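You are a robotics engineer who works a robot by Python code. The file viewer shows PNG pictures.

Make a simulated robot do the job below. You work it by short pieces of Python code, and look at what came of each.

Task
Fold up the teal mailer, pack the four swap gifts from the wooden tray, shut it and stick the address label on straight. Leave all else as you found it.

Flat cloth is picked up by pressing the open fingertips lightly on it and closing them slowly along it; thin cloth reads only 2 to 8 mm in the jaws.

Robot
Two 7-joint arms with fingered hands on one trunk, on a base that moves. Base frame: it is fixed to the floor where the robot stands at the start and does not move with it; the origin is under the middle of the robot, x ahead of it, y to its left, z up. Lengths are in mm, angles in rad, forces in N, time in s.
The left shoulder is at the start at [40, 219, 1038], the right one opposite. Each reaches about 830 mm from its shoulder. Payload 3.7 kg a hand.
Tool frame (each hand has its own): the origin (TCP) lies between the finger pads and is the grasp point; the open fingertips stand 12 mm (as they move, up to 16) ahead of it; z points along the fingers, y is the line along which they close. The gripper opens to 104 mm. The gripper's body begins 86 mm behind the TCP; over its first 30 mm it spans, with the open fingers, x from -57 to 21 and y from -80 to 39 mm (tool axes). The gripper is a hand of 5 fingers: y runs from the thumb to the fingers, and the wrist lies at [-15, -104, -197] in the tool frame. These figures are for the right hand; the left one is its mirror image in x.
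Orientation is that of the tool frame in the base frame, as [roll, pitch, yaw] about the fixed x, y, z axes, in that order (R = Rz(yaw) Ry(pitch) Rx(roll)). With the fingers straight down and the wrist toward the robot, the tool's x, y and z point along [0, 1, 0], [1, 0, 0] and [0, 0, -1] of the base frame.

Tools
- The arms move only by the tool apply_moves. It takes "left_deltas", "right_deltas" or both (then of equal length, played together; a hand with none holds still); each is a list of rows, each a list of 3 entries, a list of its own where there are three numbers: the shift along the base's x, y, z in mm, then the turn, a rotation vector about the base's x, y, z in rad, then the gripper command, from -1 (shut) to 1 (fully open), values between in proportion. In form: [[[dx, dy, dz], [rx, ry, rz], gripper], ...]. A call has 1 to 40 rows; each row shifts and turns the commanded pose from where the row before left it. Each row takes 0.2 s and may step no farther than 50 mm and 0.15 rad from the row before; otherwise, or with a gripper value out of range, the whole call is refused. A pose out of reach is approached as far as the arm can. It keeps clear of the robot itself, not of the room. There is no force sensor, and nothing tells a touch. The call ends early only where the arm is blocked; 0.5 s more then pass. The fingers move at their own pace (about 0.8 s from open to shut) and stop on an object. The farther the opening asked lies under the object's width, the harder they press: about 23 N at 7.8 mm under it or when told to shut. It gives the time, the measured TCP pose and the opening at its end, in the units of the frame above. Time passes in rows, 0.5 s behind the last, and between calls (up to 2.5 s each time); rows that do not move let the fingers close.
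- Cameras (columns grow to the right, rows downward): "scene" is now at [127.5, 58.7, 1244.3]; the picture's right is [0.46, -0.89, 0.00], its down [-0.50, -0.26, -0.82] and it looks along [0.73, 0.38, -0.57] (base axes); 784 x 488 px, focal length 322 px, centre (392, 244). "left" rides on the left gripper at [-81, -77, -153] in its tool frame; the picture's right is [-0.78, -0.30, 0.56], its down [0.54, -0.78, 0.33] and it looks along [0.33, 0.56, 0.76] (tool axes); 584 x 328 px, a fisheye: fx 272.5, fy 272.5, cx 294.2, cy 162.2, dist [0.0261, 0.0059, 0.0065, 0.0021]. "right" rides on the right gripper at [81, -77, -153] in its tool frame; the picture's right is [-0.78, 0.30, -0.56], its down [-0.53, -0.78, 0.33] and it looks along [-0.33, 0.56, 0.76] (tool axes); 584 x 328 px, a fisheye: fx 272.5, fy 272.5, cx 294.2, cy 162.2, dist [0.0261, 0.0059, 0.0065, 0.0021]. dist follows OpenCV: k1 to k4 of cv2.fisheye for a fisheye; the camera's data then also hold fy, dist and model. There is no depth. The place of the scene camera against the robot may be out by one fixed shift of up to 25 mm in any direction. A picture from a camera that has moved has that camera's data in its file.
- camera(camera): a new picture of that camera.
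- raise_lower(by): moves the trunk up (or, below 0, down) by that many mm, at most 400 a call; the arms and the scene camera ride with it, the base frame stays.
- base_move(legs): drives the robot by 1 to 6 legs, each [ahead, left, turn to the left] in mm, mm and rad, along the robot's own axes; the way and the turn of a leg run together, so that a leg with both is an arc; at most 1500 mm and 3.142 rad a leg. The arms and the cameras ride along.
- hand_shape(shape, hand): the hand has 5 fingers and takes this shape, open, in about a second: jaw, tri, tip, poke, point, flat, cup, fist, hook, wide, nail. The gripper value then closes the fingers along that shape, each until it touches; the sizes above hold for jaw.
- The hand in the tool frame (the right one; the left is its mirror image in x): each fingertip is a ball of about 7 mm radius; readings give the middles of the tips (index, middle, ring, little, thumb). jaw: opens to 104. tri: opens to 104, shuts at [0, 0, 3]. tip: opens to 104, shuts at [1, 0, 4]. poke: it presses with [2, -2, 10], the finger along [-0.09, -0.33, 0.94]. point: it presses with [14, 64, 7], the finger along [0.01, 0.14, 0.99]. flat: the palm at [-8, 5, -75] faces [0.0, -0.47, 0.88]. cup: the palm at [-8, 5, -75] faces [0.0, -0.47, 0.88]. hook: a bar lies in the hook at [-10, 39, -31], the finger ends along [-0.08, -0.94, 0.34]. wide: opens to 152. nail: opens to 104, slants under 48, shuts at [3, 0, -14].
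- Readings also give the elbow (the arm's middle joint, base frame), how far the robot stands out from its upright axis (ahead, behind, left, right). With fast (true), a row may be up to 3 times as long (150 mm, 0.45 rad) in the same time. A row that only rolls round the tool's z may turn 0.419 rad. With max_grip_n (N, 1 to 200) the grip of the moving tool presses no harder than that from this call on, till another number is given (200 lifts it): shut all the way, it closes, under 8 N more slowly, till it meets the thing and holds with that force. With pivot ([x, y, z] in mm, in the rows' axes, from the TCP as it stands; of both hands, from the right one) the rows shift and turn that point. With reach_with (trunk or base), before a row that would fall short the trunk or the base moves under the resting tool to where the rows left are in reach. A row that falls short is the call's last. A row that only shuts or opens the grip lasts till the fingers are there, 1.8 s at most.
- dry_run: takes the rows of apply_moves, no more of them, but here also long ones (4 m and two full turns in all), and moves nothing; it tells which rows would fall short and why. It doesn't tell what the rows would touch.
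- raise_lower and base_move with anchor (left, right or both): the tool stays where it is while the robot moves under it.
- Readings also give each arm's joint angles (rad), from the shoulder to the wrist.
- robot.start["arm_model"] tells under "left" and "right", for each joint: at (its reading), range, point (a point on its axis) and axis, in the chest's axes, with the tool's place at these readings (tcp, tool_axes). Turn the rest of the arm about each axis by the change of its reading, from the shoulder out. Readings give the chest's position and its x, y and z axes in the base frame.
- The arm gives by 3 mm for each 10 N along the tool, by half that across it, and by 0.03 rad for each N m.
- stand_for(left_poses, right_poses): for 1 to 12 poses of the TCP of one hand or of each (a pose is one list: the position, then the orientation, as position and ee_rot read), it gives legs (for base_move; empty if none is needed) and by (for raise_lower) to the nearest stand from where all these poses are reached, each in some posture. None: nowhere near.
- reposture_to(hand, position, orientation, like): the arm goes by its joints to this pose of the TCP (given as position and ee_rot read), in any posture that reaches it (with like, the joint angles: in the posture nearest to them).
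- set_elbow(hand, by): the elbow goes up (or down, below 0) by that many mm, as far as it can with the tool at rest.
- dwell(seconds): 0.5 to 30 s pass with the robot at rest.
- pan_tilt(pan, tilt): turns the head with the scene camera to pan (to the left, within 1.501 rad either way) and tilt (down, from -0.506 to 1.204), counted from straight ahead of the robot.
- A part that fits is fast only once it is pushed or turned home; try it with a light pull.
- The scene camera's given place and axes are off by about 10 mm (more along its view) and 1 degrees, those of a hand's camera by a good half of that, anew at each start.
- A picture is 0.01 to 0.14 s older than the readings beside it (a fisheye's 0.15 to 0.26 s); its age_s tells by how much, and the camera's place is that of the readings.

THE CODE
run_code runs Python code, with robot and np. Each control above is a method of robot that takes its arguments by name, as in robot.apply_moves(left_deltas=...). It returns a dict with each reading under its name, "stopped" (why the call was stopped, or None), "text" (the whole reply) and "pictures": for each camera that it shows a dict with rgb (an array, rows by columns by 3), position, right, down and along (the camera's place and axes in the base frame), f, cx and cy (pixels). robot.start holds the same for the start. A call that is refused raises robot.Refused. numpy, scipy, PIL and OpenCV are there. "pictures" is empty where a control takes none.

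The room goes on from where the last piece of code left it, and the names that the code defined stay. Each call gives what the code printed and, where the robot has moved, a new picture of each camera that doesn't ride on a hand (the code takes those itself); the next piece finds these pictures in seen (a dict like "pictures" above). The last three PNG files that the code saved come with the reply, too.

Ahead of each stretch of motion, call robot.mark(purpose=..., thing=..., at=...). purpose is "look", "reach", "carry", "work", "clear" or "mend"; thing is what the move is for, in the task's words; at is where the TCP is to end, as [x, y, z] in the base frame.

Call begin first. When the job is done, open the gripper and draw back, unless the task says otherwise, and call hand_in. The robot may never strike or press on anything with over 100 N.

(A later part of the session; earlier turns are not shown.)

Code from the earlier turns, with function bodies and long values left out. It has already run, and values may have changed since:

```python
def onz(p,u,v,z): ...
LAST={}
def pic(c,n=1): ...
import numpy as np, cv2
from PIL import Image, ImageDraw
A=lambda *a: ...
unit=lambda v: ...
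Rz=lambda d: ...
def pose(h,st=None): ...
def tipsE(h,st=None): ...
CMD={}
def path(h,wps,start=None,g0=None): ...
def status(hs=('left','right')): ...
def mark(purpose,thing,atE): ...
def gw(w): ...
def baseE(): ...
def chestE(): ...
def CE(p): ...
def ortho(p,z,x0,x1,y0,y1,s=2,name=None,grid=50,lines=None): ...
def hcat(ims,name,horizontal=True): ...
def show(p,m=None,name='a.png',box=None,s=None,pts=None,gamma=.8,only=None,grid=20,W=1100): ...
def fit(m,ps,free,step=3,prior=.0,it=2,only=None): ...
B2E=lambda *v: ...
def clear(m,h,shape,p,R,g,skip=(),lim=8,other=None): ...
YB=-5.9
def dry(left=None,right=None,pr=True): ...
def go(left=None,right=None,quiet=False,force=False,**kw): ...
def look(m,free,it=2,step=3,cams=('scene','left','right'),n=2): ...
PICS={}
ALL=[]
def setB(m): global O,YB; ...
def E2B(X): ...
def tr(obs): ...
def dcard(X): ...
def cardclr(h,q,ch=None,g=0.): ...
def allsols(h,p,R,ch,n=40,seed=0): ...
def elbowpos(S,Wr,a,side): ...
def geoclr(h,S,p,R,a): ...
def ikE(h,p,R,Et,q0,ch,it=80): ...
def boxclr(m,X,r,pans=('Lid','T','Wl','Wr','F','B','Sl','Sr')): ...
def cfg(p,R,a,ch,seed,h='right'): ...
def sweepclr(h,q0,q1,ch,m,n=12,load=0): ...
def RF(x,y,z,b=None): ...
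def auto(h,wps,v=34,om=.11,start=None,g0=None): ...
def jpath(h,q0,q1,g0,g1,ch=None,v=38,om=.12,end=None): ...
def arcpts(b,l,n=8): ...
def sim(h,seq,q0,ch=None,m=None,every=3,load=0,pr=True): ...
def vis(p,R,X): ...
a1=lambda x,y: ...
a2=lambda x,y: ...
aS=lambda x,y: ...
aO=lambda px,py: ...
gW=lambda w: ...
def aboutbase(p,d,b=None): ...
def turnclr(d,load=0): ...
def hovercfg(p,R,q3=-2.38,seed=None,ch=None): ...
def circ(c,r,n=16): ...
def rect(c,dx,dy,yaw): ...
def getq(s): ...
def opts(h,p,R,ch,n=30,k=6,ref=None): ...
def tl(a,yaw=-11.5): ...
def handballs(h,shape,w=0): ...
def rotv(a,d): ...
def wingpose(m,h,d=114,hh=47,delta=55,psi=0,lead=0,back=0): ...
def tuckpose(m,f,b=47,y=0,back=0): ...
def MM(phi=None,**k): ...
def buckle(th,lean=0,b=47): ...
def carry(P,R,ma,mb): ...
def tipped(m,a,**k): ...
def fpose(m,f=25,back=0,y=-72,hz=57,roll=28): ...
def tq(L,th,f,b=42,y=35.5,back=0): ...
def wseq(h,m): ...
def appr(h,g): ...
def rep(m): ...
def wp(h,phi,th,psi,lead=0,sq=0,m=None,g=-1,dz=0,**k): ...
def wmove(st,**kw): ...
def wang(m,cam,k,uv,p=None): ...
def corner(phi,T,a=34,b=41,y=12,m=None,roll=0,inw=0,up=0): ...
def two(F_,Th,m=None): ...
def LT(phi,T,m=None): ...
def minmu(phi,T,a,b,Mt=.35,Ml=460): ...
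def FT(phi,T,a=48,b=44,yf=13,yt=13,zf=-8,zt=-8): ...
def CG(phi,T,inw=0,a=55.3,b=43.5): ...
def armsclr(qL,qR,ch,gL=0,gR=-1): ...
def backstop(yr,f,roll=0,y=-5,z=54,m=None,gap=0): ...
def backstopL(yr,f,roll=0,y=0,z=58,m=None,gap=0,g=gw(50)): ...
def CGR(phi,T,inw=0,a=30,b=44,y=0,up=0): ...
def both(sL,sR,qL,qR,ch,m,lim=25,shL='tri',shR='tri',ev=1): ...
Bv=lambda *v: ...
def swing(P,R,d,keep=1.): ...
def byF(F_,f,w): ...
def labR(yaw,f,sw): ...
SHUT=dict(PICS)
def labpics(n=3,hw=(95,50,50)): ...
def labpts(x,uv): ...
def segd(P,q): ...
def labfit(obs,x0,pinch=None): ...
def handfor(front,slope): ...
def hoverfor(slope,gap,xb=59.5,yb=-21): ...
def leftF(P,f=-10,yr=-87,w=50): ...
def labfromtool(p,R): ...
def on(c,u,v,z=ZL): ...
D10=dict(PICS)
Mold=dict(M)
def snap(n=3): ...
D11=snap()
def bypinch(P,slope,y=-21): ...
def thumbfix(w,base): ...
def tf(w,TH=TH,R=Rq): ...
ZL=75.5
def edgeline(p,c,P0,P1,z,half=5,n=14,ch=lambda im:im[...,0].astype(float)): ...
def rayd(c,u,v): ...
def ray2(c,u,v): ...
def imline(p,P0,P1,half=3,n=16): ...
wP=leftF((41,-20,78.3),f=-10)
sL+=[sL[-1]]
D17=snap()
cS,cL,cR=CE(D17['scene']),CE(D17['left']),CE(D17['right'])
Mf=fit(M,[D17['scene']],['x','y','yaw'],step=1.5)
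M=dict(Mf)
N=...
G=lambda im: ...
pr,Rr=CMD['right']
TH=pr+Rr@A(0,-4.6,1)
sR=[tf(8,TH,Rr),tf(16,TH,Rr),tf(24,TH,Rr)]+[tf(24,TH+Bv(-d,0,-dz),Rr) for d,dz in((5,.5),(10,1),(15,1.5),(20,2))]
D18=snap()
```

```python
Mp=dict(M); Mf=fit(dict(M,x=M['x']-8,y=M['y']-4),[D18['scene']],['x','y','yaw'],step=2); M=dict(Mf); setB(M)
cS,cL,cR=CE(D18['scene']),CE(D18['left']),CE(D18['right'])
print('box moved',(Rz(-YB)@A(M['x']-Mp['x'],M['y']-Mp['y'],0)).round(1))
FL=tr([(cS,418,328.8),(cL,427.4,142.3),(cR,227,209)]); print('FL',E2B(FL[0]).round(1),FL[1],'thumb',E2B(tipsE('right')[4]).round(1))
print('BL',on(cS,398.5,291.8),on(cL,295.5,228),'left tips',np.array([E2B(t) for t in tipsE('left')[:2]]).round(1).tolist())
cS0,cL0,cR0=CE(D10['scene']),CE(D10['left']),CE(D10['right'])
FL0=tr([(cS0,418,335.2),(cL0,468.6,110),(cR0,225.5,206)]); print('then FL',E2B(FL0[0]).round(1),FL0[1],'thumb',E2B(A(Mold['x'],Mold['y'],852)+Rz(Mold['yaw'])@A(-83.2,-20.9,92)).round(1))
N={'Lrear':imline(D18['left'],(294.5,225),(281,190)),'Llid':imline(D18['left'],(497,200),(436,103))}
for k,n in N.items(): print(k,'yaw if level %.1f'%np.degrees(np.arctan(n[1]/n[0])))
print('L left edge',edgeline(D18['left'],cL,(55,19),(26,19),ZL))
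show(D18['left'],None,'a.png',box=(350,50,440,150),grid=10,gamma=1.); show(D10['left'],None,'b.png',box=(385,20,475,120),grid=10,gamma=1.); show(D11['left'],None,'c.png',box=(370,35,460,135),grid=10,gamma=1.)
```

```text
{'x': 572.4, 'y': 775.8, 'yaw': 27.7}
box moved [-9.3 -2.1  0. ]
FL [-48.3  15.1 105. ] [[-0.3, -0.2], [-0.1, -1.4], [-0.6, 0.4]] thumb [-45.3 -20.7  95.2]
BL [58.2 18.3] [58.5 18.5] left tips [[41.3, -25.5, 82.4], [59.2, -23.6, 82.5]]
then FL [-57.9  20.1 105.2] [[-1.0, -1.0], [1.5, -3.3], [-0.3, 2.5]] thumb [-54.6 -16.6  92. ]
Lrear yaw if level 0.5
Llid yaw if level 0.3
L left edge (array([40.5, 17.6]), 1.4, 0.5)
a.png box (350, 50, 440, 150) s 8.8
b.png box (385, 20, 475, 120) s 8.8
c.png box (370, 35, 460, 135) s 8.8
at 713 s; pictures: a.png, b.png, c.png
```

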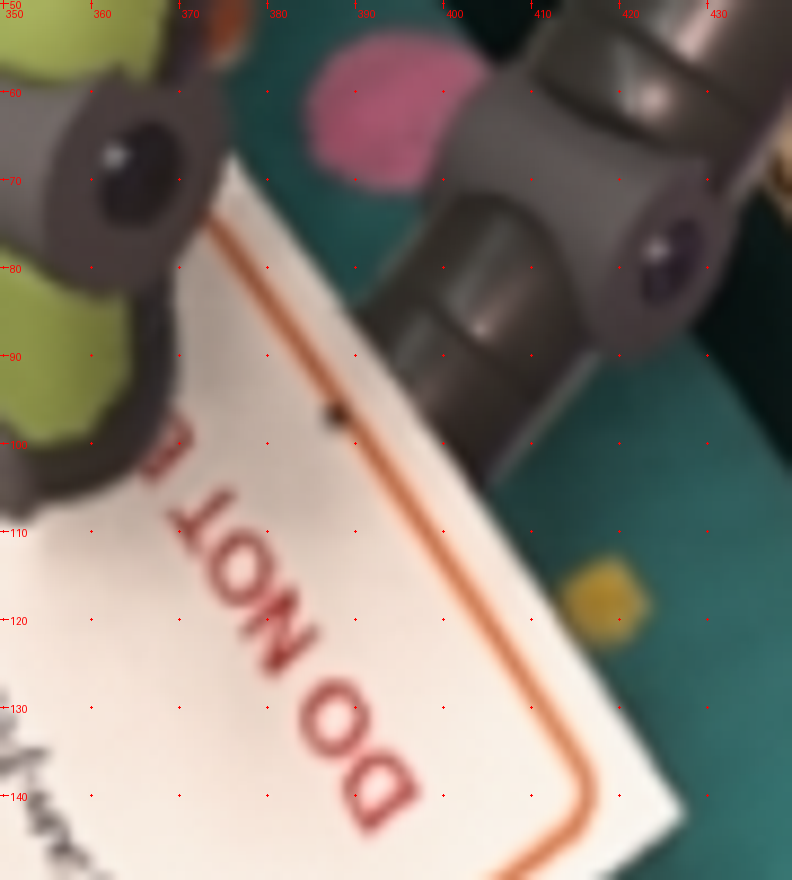

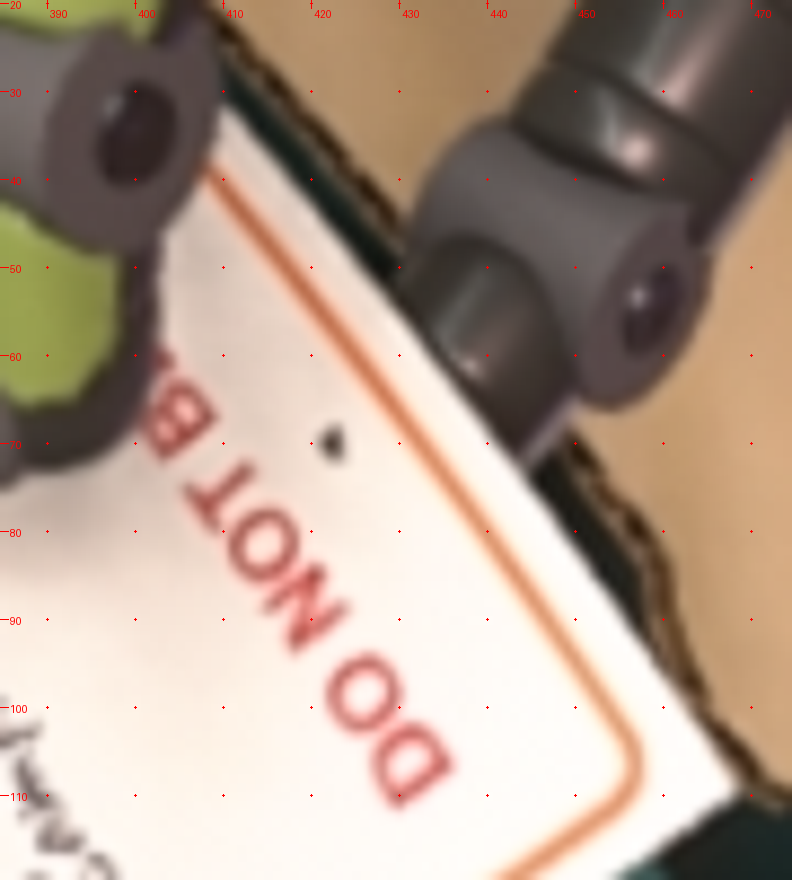

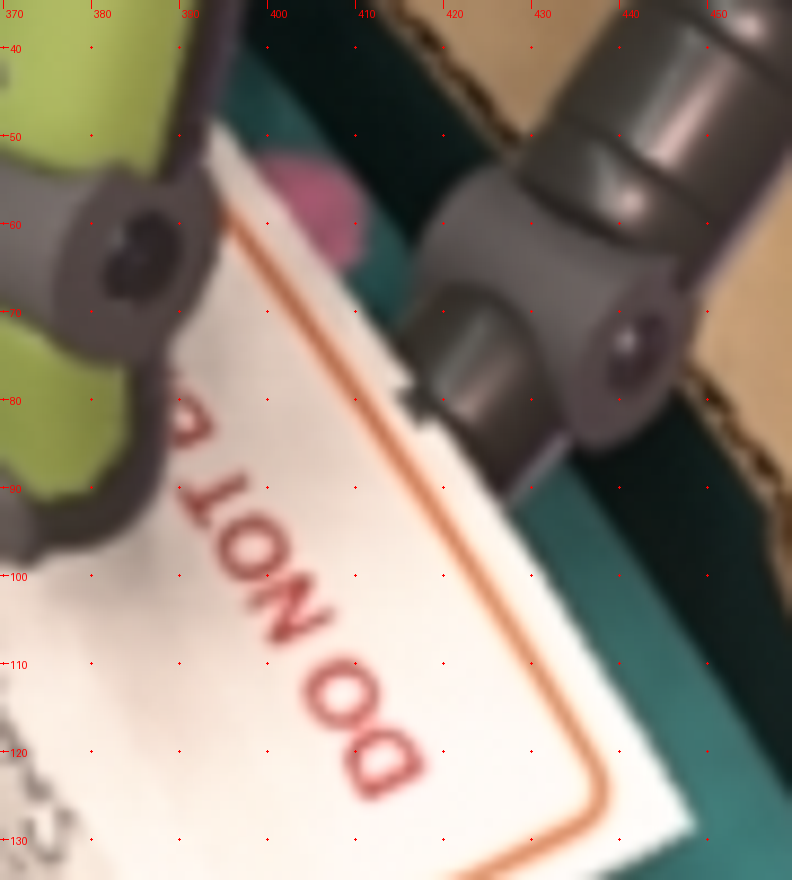

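```python
pl,Rl=CMD['left']; pr,Rr=CMD['right']
sL=path('left',[(pl+A(0,0,-4.5),Rl,None,2)])
sR=path('right',[(None,None,None,2),(pr+Bv(-8,0,-.5),Rr,None,4),(pr+Bv(-18,0,-1),Rr,None,4)])
print(clear(M,'right','tri',*sR[-1],lim=15))
mark('clear','address label',sR[-1][0])
go(left=sL,right=sR)
D19=snap(); print(LAST['left_fingertips'],LAST['right_fingertips']); print(np.array([E2B(t) for t in tipsE('left')[[0,1,4]]]).round(1))
```

```text
['F-thumb 8', 'Lid-thumb 10', 'T-thumb 11']
left at [613.7 804.3 944.6] err [ 2.7 -2.2  9.3] rot err [-0.7 -0.7 -0. ] w 50.7 elbow [ 342. 1034. 1147.] q [1.28, 0.24, -1.3, 1.14, 1.42, -1.18, -0.42]
right at [533.6 727.1 968.6] err [ 0.8 -0.2 -0.3] rot err [0.2 0.  0.1] w 23.7 elbow [249. 300. 992.] q [0.18, 0.74, -0.86, 1.96, -1.66, -0.44, 2.56]
a.png box (169, 132, 389, 319) s 4.7
b.png box (240, 10, 500, 270) s 3.4
c.png box (370, 240, 500, 350) s 8.0
[[-9.7, 32.0, 3.4], [9.2, 32.0, 4.2], [25.3, -6.6, -56.0], [36.7, -8.2, -61.6], [0.0, -34.4, 2.3]] [[9.2, 18.8, 4.6], [-8.8, 18.5, 4.0], [-24.4, -7.3, -55.1], [-35.6, -8.4, -61.8], [-0.8, -20.2, 2.7]]
[[ 42.1 -25.5  84.2]
 [ 61.  -24.2  83.5]
 [ 47.7  40.3  95.7]]
at 716 s; pictures: scene, a.png, b.png, c.png
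```

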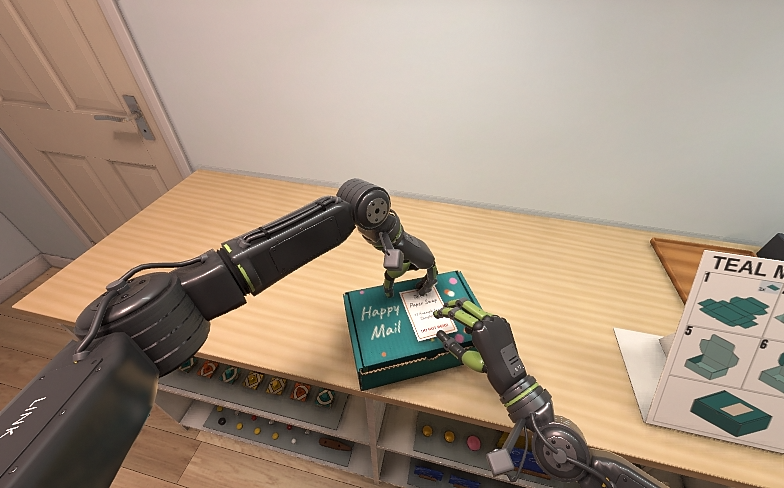

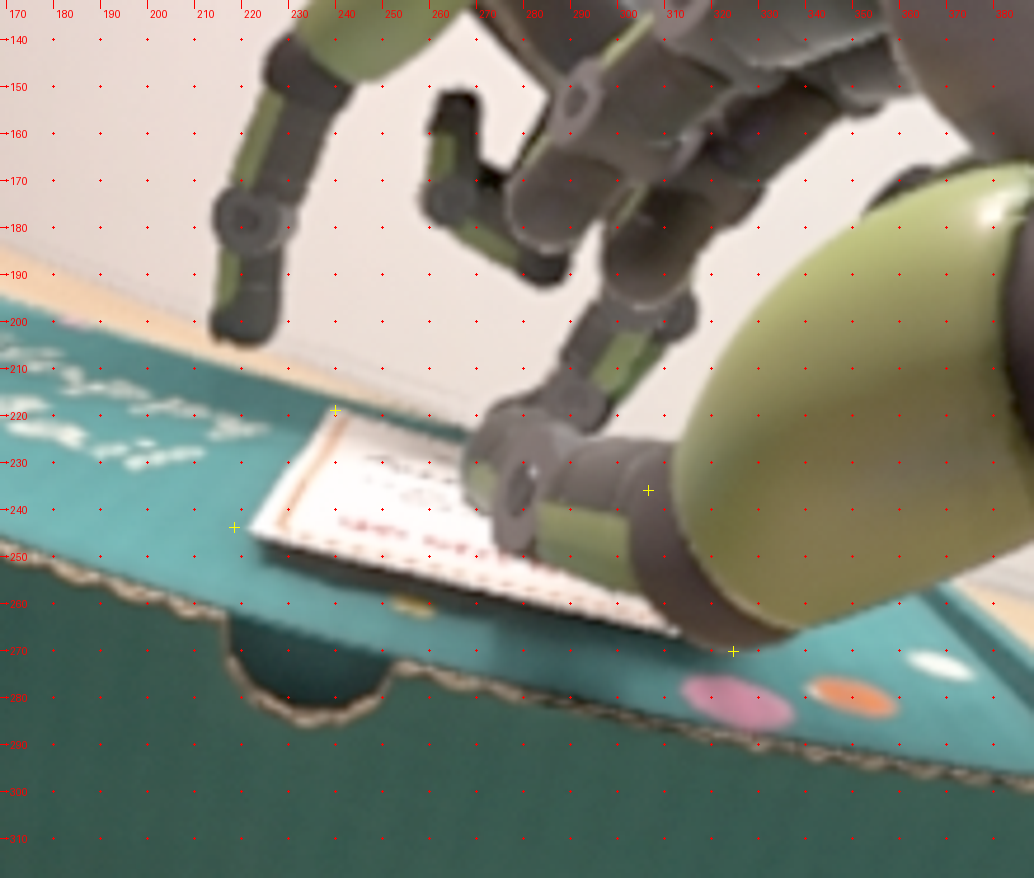

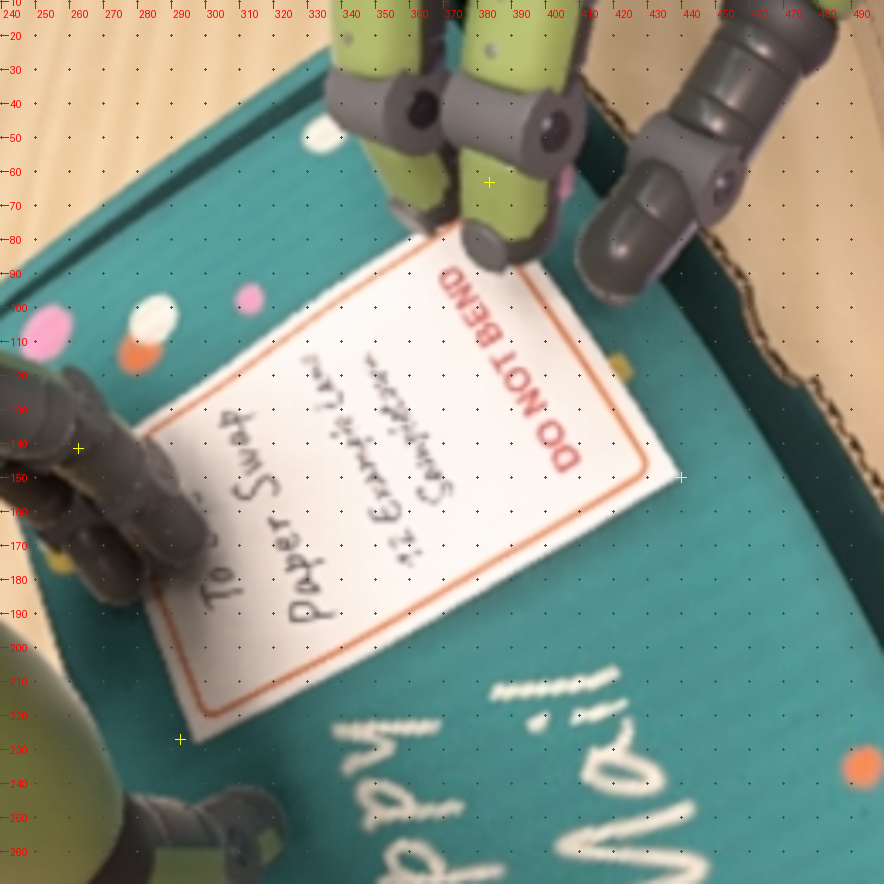

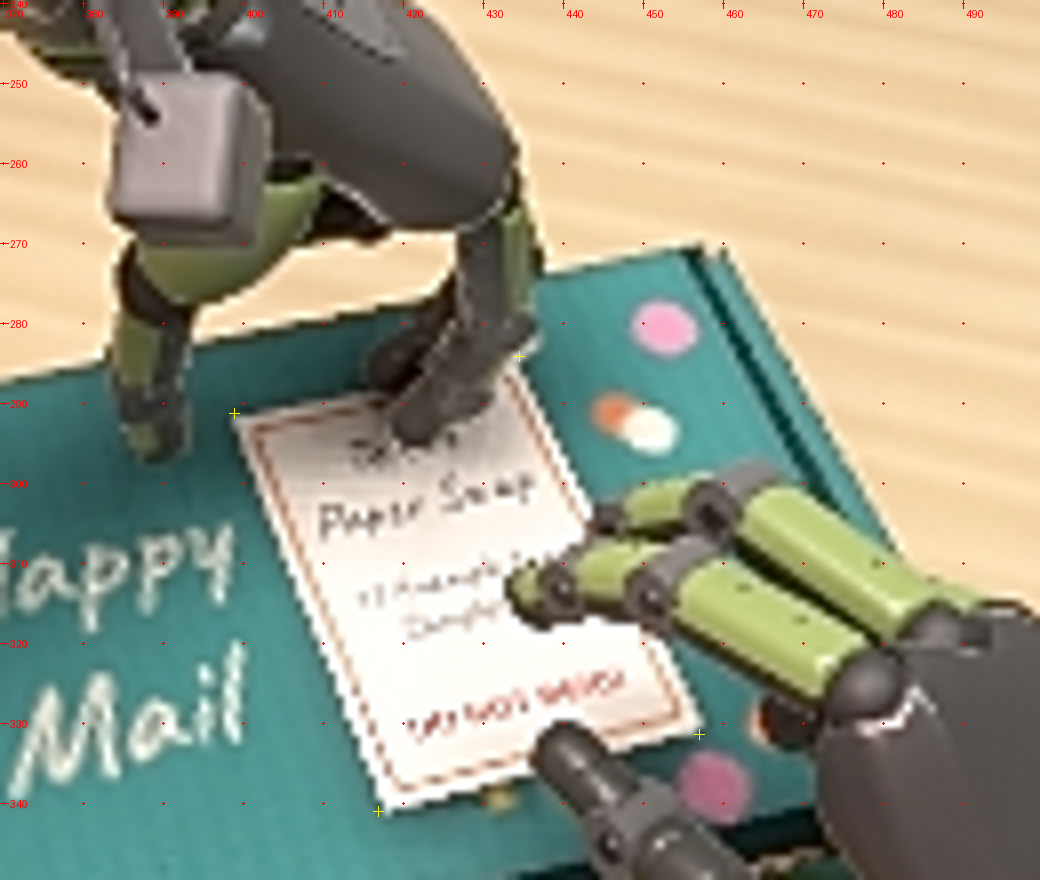

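```python
pl,Rl=CMD['left']; pr,Rr=CMD['right']
def LFp(x,z,y=-21): return leftF((x,y,z),f=-10)[0]
Rp=leftF((0,0,0),f=-10)[1]
sR=auto('right',[(pr+Bv(-22,-22,22),Rr,gw(34),2),(B2E(-75,-190,190),Rz(-20)@Rr,1.)],v=36,om=.1)
sL=path('left',[(LFp(48,90,-23),Rl,None,2),(LFp(22,96),Rp,None,1),(LFp(2,90),Rp,None,2),(LFp(1,78),Rp,None,2),(LFp(1,78),Rp,None,2),(LFp(-4,91),Rp,None,2),(LFp(-22,96),Rp,None,1),(LFp(-38,90),Rp,None,1),(LFp(-39,77.5),Rp,None,3),(LFp(-39,77.5),Rp,None,1)])
both(sL,sR,A(LAST['left_joint angles']),A(LAST['right_joint angles']),chestE(),M,lim=8,ev=2); dry(sL,sR)
```

```text
0 [48.  9. 92.] [-70. -33. 128.] arms 83 card 170 mg 0.64 0.48  ['Lid-middle -2'] []
2 [ 20.  10. 106.] [-86. -65. 149.] arms 74 card 177 mg 0.68 0.38  [] []
4 [  0.  10. 100.] [ -87. -117.  170.] arms 97 card 172 mg 0.70 0.32  ['Lid-middle 6'] []
6 [-1. 10. 88.] [ -75. -190.  190.] arms 152 card 126 mg 0.70 0.35  ['Lid-middle -6'] []
8 [-1. 10. 88.] [ -75. -190.  190.] arms 152 card 126 mg 0.70 0.35  ['Lid-middle -6'] []
10 [ -6.  10. 101.] [ -75. -190.  190.] arms 148 card 126 mg 0.71 0.35  ['Lid-middle 7'] []
12 [-40.  10. 100.] [ -75. -190.  190.] arms 132 card 126 mg 0.74 0.35  ['Lid-middle 6'] []
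14 [-41.  10.  89.] [ -75. -190.  190.] arms 133 card 126 mg 0.74 0.35  ['Lid-middle -4'] []
16 [-41.  10.  87.] [ -75. -190.  190.] arms 133 card 126 mg 0.74 0.35  ['Lid-middle -7'] []
dry: ['every row is in reach']
at 716 s; pictures: scene
```

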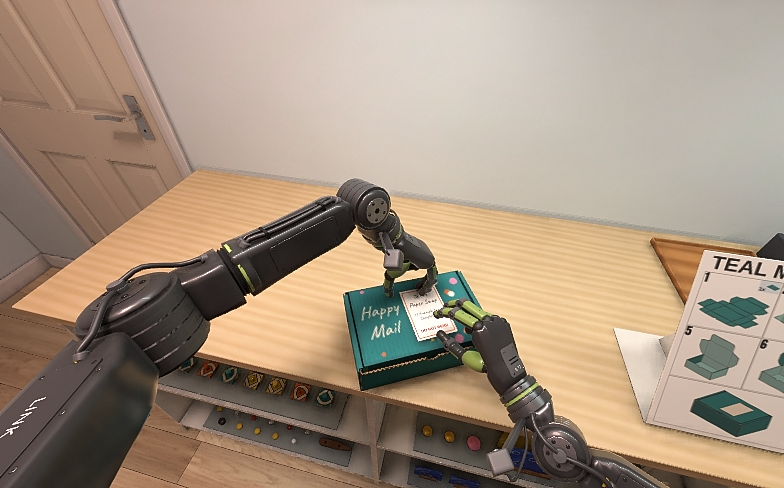

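```python
mark('work','address label',sL[-1][0])
go(left=sL,right=sR,max_grip_n=200)
D20=snap(); print(LAST['left_fingertips']); print(np.array([E2B(t) for t in tipsE('left')[[0,1,4]]]).round(1))
show(D20['right'],None,'a.png')
```

```text
left at [531.3 765.1 941.5] err [-0.5 -0.7  2.5] rot err [-0.3 -0.1  0.1] w 50.8 elbow [ 326. 1060. 1133.] q [1.24, 0.34, -1.36, 1.56, 1.29, -1.19, -0.08]
right at [ 595.7  573.2 1041.4] err [ 1.4  0.5 -0.6] rot err [-0.2 -0.  -0.1] w 96.9 elbow [ 231.  226. 1067.] q [0.03, 1.07, -0.56, 2.16, -1.18, -0.65, 2.32]
a.png box (169, 132, 389, 319) s 4.7
b.png box (240, 10, 500, 270) s 3.4
c.png box (370, 240, 500, 350) s 8.0
[[-7.9, 32.5, 3.2], [9.2, 32.0, 4.2], [25.3, -6.6, -56.0], [36.7, -8.2, -61.6], [0.0, -34.4, 2.3]]
[[-47.5 -22.2  80.9]
 [-30.5 -20.6  80. ]
 [-43.2  43.9  93. ]]
a.png box (0, 0, 584, 328) s 1.9
at 724 s; pictures: scene, b.png, c.png, a.png
```

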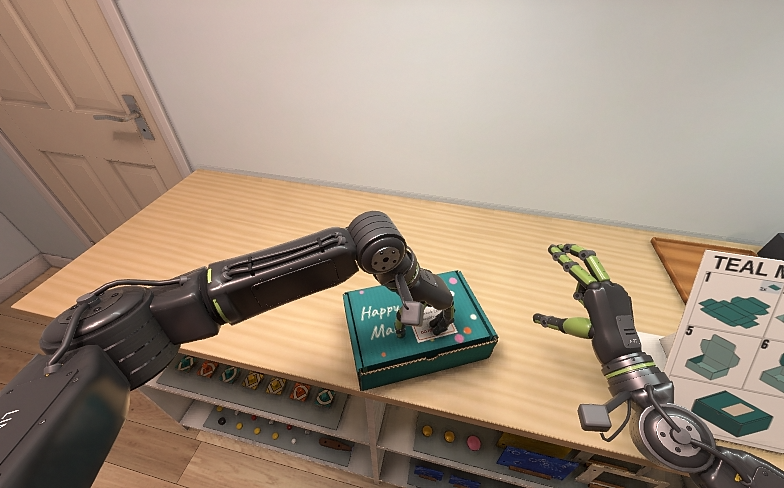

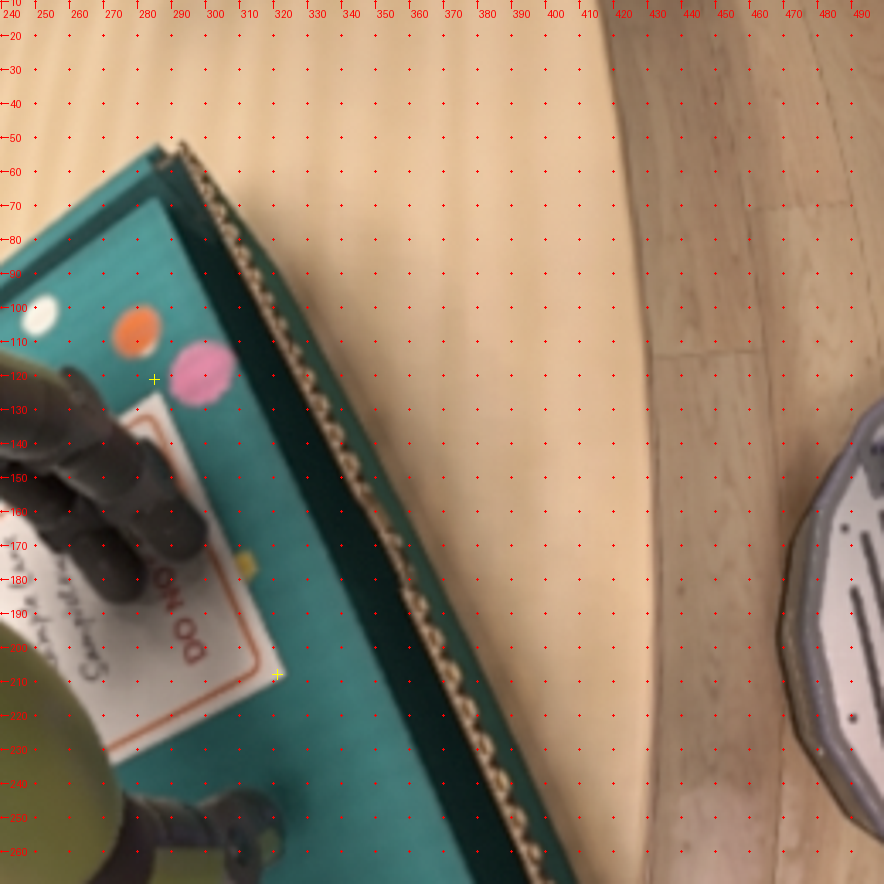

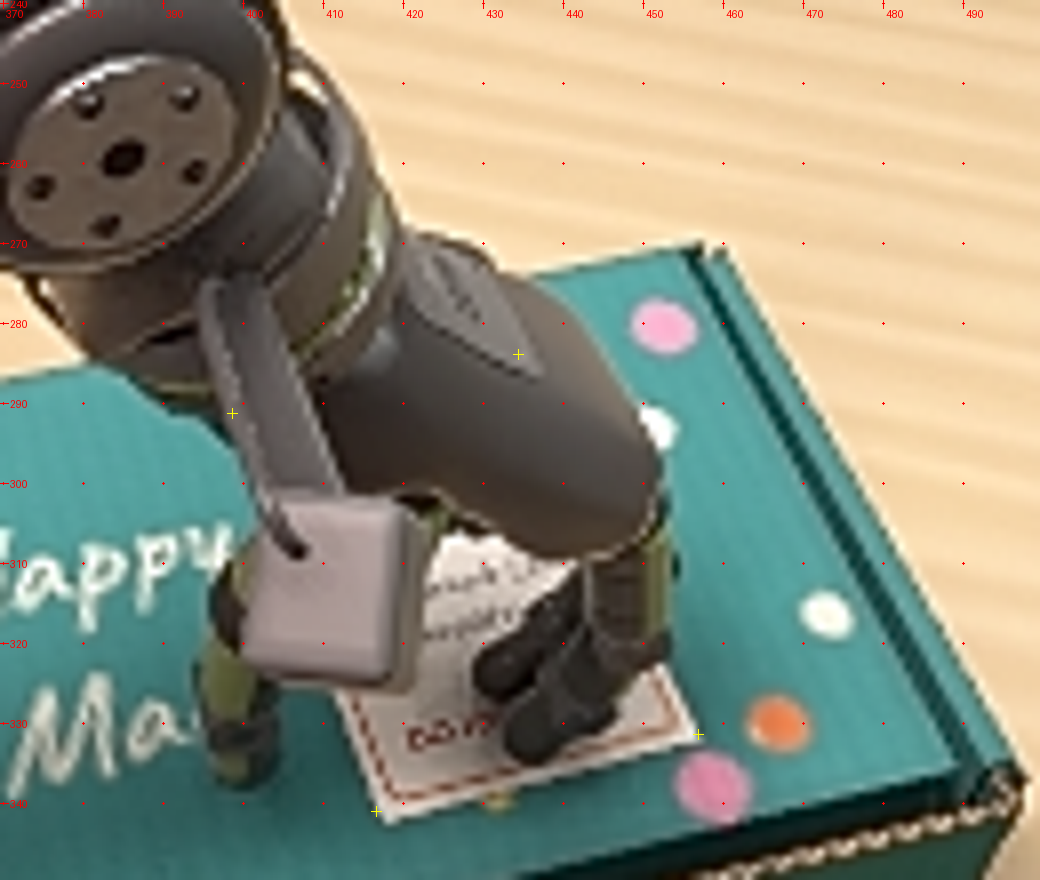

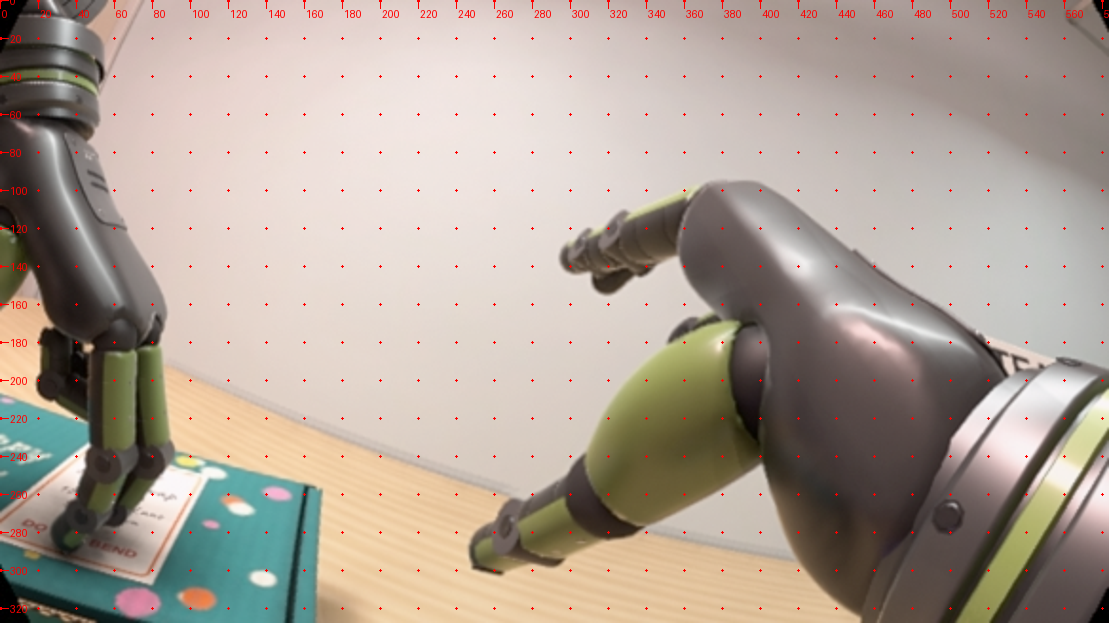

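```python
pl,Rl=CMD['left']
p1=pl+A(0,0,-1.2); p2=p1+A(35,0,0)
sL=path('left',[(p1,Rl,None,1),(p2,Rl,None,5)])
mark('work','address label and teal mailer',p2)
go(left=sL)
pE=A(575,900,1090)
sL=path('left',[(p2+A(0,0,22),Rl,None,2),(pE,Rz(12)@Rl,1.,5)])
sim('left',sL,LAST['left_joint angles'],chestE(),every=7)
mark('clear','teal mailer',pE)
go(left=sL)
look(M,None,n=4); D21=dict(PICS)
Mf=fit(dict(M,x=M['x']+30),[D21['scene']],['x','y','yaw'],step=4,it=3); M=dict(Mf); setB(M)
show(D21['scene'],None,'a.png',box=(320,235,520,395)); show(D21['left'],None,'b.png'); show(D21['right'],None,'c.png')
```

```text
left at [565.8 766.6 942.6] err [-1.   0.7  4.8] rot err [-0.4 -0.1 -0. ] w 49.5 elbow [ 336. 1041. 1135.] q [1.26, 0.26, -1.34, 1.38, 1.34, -1.18, -0.2]
6 [ 575.  900. 1090.] elb [ 306. 1114. 1211.] q [1.48, 0.53, -1.18, 1.43, 1.51, -1.43, -0.17] m 0.58 j6 card 478@19 box 999 
worst card 345 box 999
Traceback (most recent call last):
  File "code462", line 10, in <module>
    go(left=sL)
    ~~^^^^^^^^^
AssertionError: ('left', 6, np.float64(55.64304201739608), np.float64(0.04188790204786391))
at 726 s; pictures: scene
```

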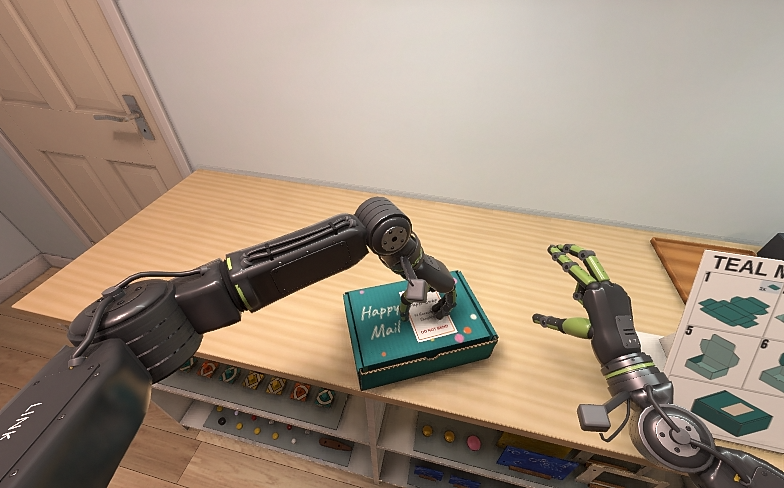

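```python
pl,Rl=CMD['left']
Mf=fit(M,[pic('scene',2)],['x','y','yaw'],step=1.5); M=dict(Mf); setB(M)
print('corner',B2E(-83.5,128,0).round(0))
sA=auto('left',[(pl+A(0,0,24),Rl,None,2),(LFp(-70,103,-5),Rp,None),(LFp(-114,94,14),Rp,None,2),(LFp(-116,62,15),Rp,None,2)],v=36)
sB=path('left',[(LFp(-104,61,15),Rp,None,1),(LFp(-74,61,15),Rp,None,3)],start=sA[-1][:2])
pE=A(520,905,1095)
sC=auto('left',[(LFp(-88,72,17),Rp,None,1),(LFp(-92,120,35),Rp,None,2),(pE,Rz(12)@Rp,1.)],v=36,start=sB[-1][:2])
for x in sA[2:]+sB[:1]: print(E2B(x[0]).round(0),clear(M,'left','tri',*x,lim=12))
M30=dict(M,x=M['x']+Bv(30,0,0)[0],y=M['y']+Bv(30,0,0)[1])
for x in sB[-1:]+sC[:5]: print(E2B(x[0]).round(0),clear(M30,'left','tri',*x,lim=12))
sim('left',sA+sB+sC,LAST['left_joint angles'],chestE(),every=4); dry(left=sA+sB+sC)
```

```text
{'x': 572.7, 'y': 776.1, 'yaw': 27.6}
corner [439. 851. 852.]
[-35.   7. 112.] []
[-72.  26. 113.] []
[-99.  39. 110.] []
[-116.   45.  104.] []
[-117.   46.   91.] ['F-middle 10']
[-118.   46.   72.] ['F-middle 8']
[-106.   46.   71.] ['F-middle -4', 'Lid-middle 8', 'T-middle 8']
[-76.  46.  71.] ['F-middle -4', 'Lid-middle 8', 'T-middle 8']
[-90.  48.  82.] ['F-middle 11']
[-95.  56. 103.] []
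[-94.  66. 130.] []
[-86.  76. 153.] []
[-71.  89. 176.] []
3 [497. 766. 965.] elb [ 318. 1078. 1142.] q [1.26, 0.4, -1.35, 1.73, 1.28, -1.24, 0.03] m 0.77 j6 card 349@25 box 999 
7 [447. 762. 924.] elb [ 297. 1093. 1118.] q [1.16, 0.46, -1.41, 1.91, 1.14, -1.19, 0.16] m 0.61 j4 card 350@25 box 999 
11 [484. 782. 923.] elb [ 300. 1093. 1123.] q [1.18, 0.46, -1.39, 1.77, 1.22, -1.16, 0.01] m 0.75 j4 card 364@25 box 999 
15 [ 461.  804. 1005.] elb [ 293. 1120. 1163.] q [1.31, 0.56, -1.3, 1.94, 1.35, -1.3, 0.13] m 0.58 j4 card 396@25 box 999 
19 [ 520.  905. 1095.] elb [ 275. 1147. 1211.] q [1.46, 0.67, -1.17, 1.69, 1.54, -1.44, -0.04] m 0.57 j6 card 488@18 box 999 
worst card 345 box 999
dry: ['every row is in reach']
at 730 s; pictures: scene
```

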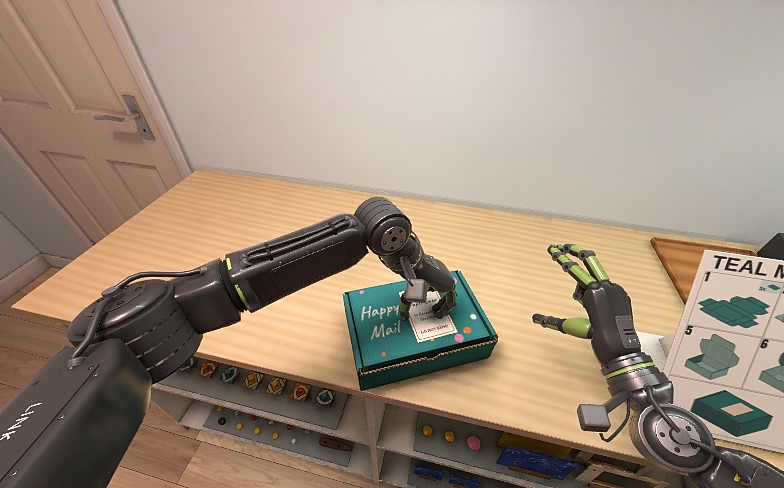

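```python
mark('work','teal mailer: nudge fully onto the desk',sB[-1][0])
go(left=sA+sB,quiet=True)
mark('clear','teal mailer',pE)
go(left=sC)
look(M,None,n=4); D21=dict(PICS)
Mf=fit(M30,[D21['scene']],['x','y','yaw'],step=3,it=3); M=dict(Mf); setB(M); print('corner',B2E(-83.5,128,0).round(0))
show(D21['scene'],None,'a.png',box=(320,235,520,395)); show(D21['left'],None,'b.png'); show(D21['right'],None,'c.png')
```

```text
left at [ 519.2  906.5 1096.7] err [-0.8  1.5  1.7] rot err [-0.4  0.1  0.2] w 95.4 elbow [ 276. 1150. 1211.] q [1.48, 0.67, -1.18, 1.69, 1.56, -1.44, -0.03]
{'x': 599.6, 'y': 791.5, 'yaw': 29.0}
corner [465. 863. 852.]
a.png box (320, 235, 520, 395) s 5.5
b.png box (0, 0, 584, 328) s 1.9
c.png box (0, 0, 584, 328) s 1.9
at 742 s; pictures: scene, a.png, b.png, c.png
```

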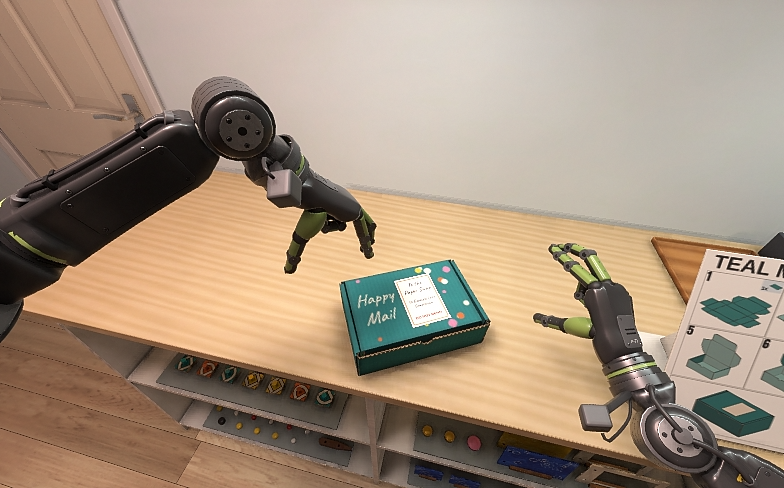

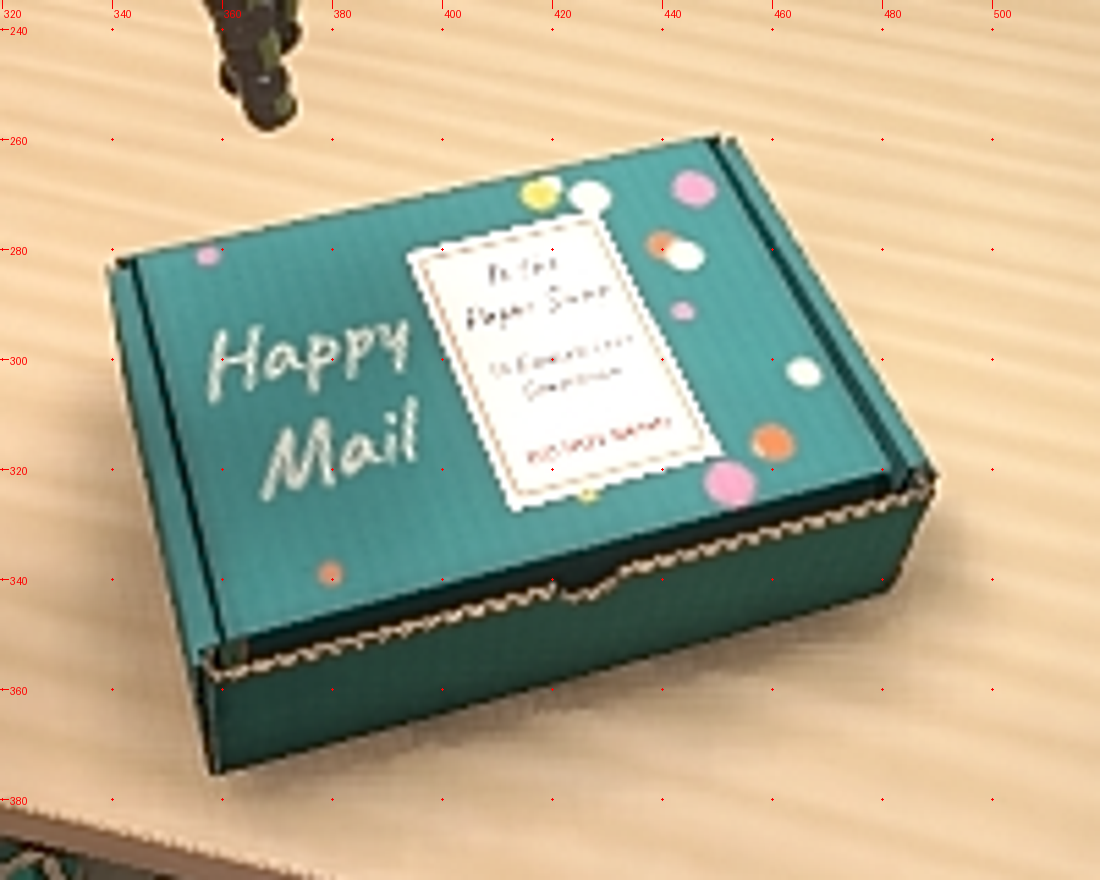

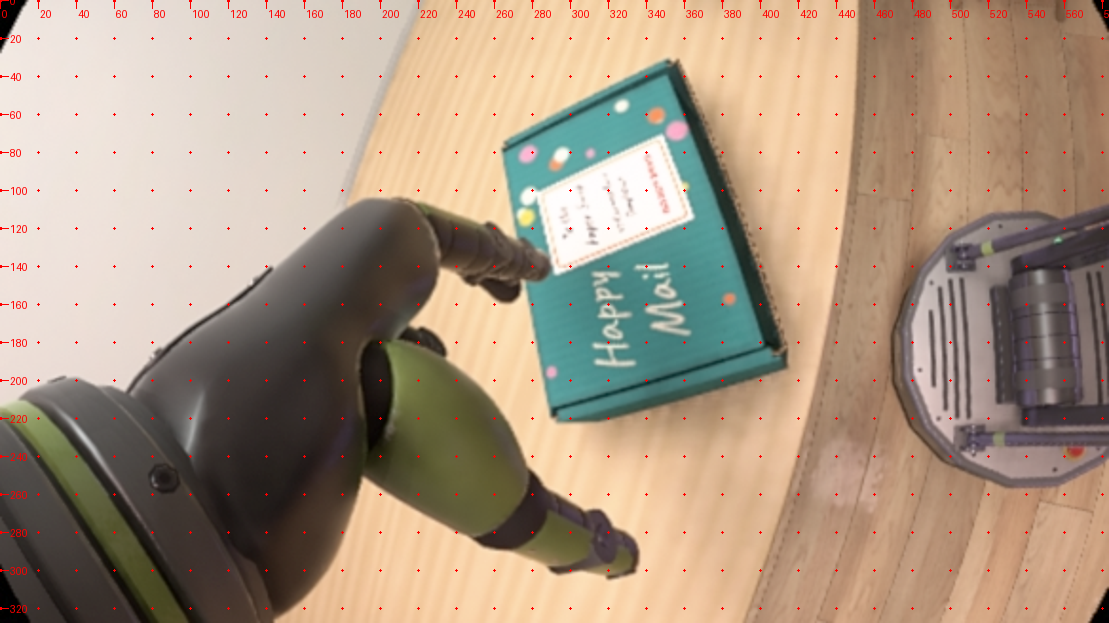

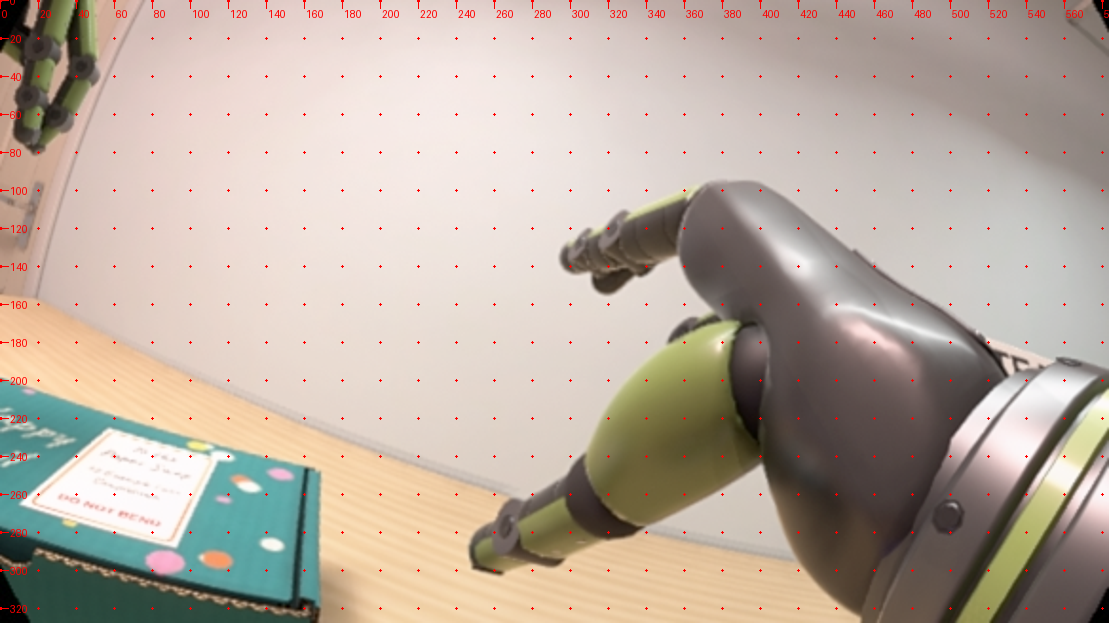

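```python
cS,cL=CE(D21['scene']),CE(D21['left']); z=74.5
G=lambda im:im[...,1].astype(float)
for nm,p,c in(('scene',D21['scene'],cS),('left',D21['left'],cL)):
    print(nm,'label left',edgeline(p,c,(45,18),(-50,18),z,n=24),'right',edgeline(p,c,(45,-59),(-50,-59),z,n=24))
    print('   lid front',edgeline(p,c,(-75,100),(-75,-35),z,ch=G,n=30),'lid rear',edgeline(p,c,(84,100),(84,60) if nm=='left' else (84,-20),76,n=24))
for nm,(a,b) in dict(FL=((412.8,327.6),(364.6,114.6)),FR=((451.3,317.2),(348.5,70.8)),BL=((393.3,280.4),(291.7,144.5))).items():
    X=tr([(cS,*a),(cL,*b)]); print(nm,E2B(X[0]).round(1))
print('card corner now',onz(cS,649,421,850).round(0),'before',onz(CE(SHUT['scene']),651,421,850).round(0))
ortho(D21['left'],852+z,M['x']-150,M['x']+150,M['y']-170,M['y']+170,3,'a.png',grid=0)
show(D21['right'],None,'b.png',box=(0,195,180,328),grid=20)
print(clear(M,'left','tri',*pose('left'),1,lim=120),clear(M,'right','tri',*pose('right'),1,lim=120),cardclr('right',A(LAST['right_joint angles']),chestE(),g=1))
```

```text
scene label left (array([-2.5, 17.2]), 1.0, 0.8) right (array([ -2.5, -59.3]), 0.6, 0.6)
   lid front (array([-77.2,  32.5]), -0.1, 0.5) lid rear (array([84.5, 40. ]), 0.2, 2.0)
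left label left (array([-2.5, 19.2]), 0.5, 0.4) right (array([ -2.5, -56.9]), 0.1, 0.4)
   lid front (array([-75.3,  32.5]), 0.1, 0.3) lid rear (array([83.3, 80. ]), 0.9, 0.9)
FL [-54.7  14.8  68.3]
FR [-52.9 -62.3  66.7]
BL [57.3 19.1 76.1]
card corner now [502. 364. 850.] before [500. 366. 850.]
b.png box (0, 195, 180, 328) s 6.1
[] ['F-thumb 80', 'Lid-thumb 91', 'T-thumb 94', 'eFr-thumb 81', 'Wr-thumb 96', 'Sr-thumb 81', 'Pr-thumb 83', 'Ir-thumb 86'] 126.663822694923
at 742 s; pictures: a.png, b.png
```

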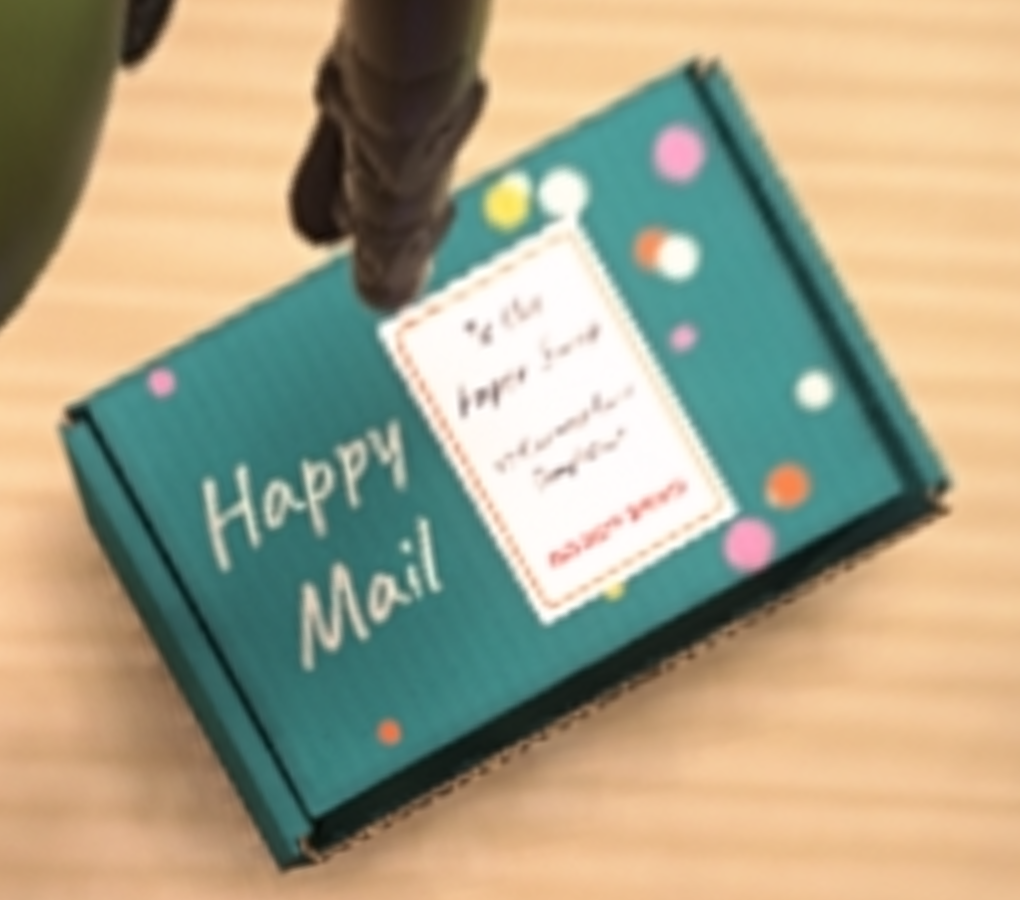

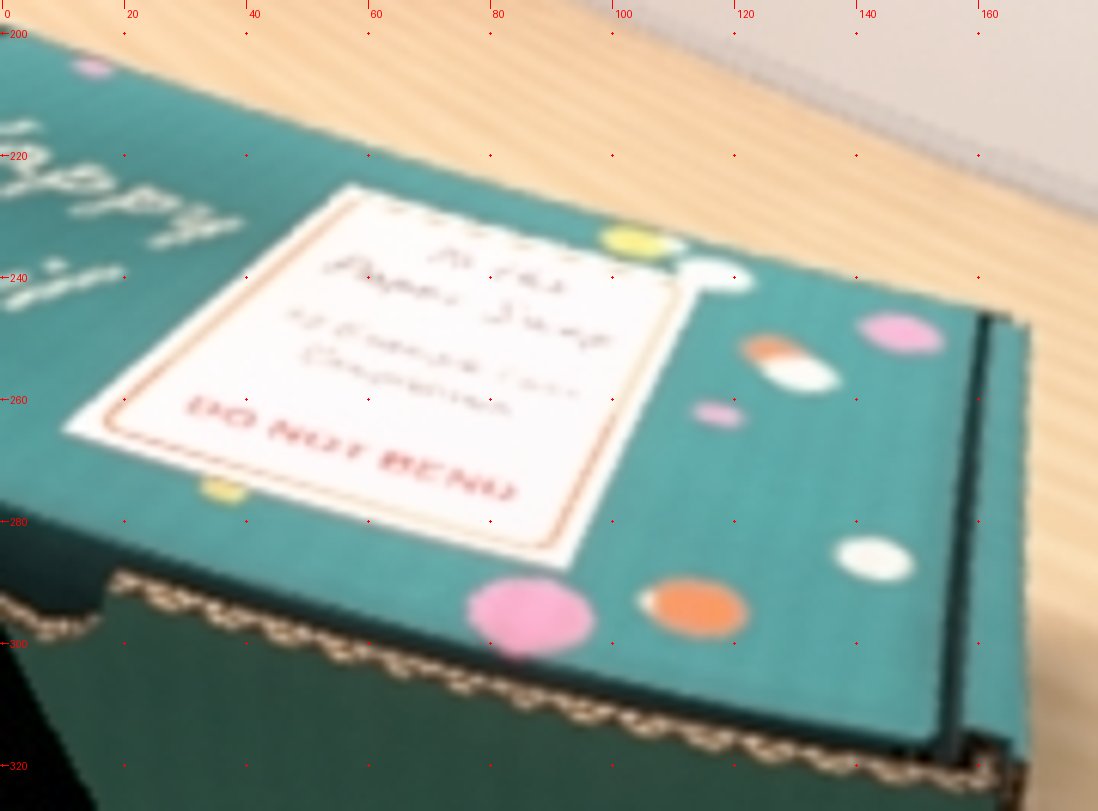

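```python
p=D21['left']; c=CE(p)
show(p,None,'a.png',box=(530,205,584,265),grid=0 or 20,gamma=.9)
# same spot on the base in older pictures
b=baseE(); r=ray2(c,566,237.5); best=[]
for zz in(250,):
    X=c['position']+r*(zz-c['position'][2])/r[2]; print('in base frame',(Rz(-b[2])@(X-A(b[0],b[1],0))).round(0))
ims=[]
for i,pp in enumerate([q for ps in ALL for q in ps if q['cam'] in('left','right')]):
    im=pp['rgb'].astype(int); red=(im[...,0]>150)&(im[...,1]<75)&(im[...,2]<75)
    n,lab,st,cen=cv2.connectedComponentsWithStats(red.astype(np.uint8))
    for k in range(1,n):
        if 8<st[k,4]<200:
            rr=ray2(CE(pp),*cen[k])
            if rr[2]<-.6:
                X=CE(pp)['position']+rr*(850-CE(pp)['position'][2])/rr[2]
                if X[0]<430: best.append((i,pp,cen[k]))
print(len(best),[b_[0] for b_ in best][:20])
for i,pp,ce in best[:3]:
    ims.append(Image.fromarray(pp['rgb']).crop((int(ce[0]-30),int(ce[1]-30),int(ce[0]+30),int(ce[1]+30))).resize((420,420),Image.BICUBIC))
if ims: hcat(ims,'b.png')
```

```text
a.png box (530, 205, 584, 265) s 14.7
in base frame [-83. 191. 250.]
0 []
at 742 s; pictures: a.png
```

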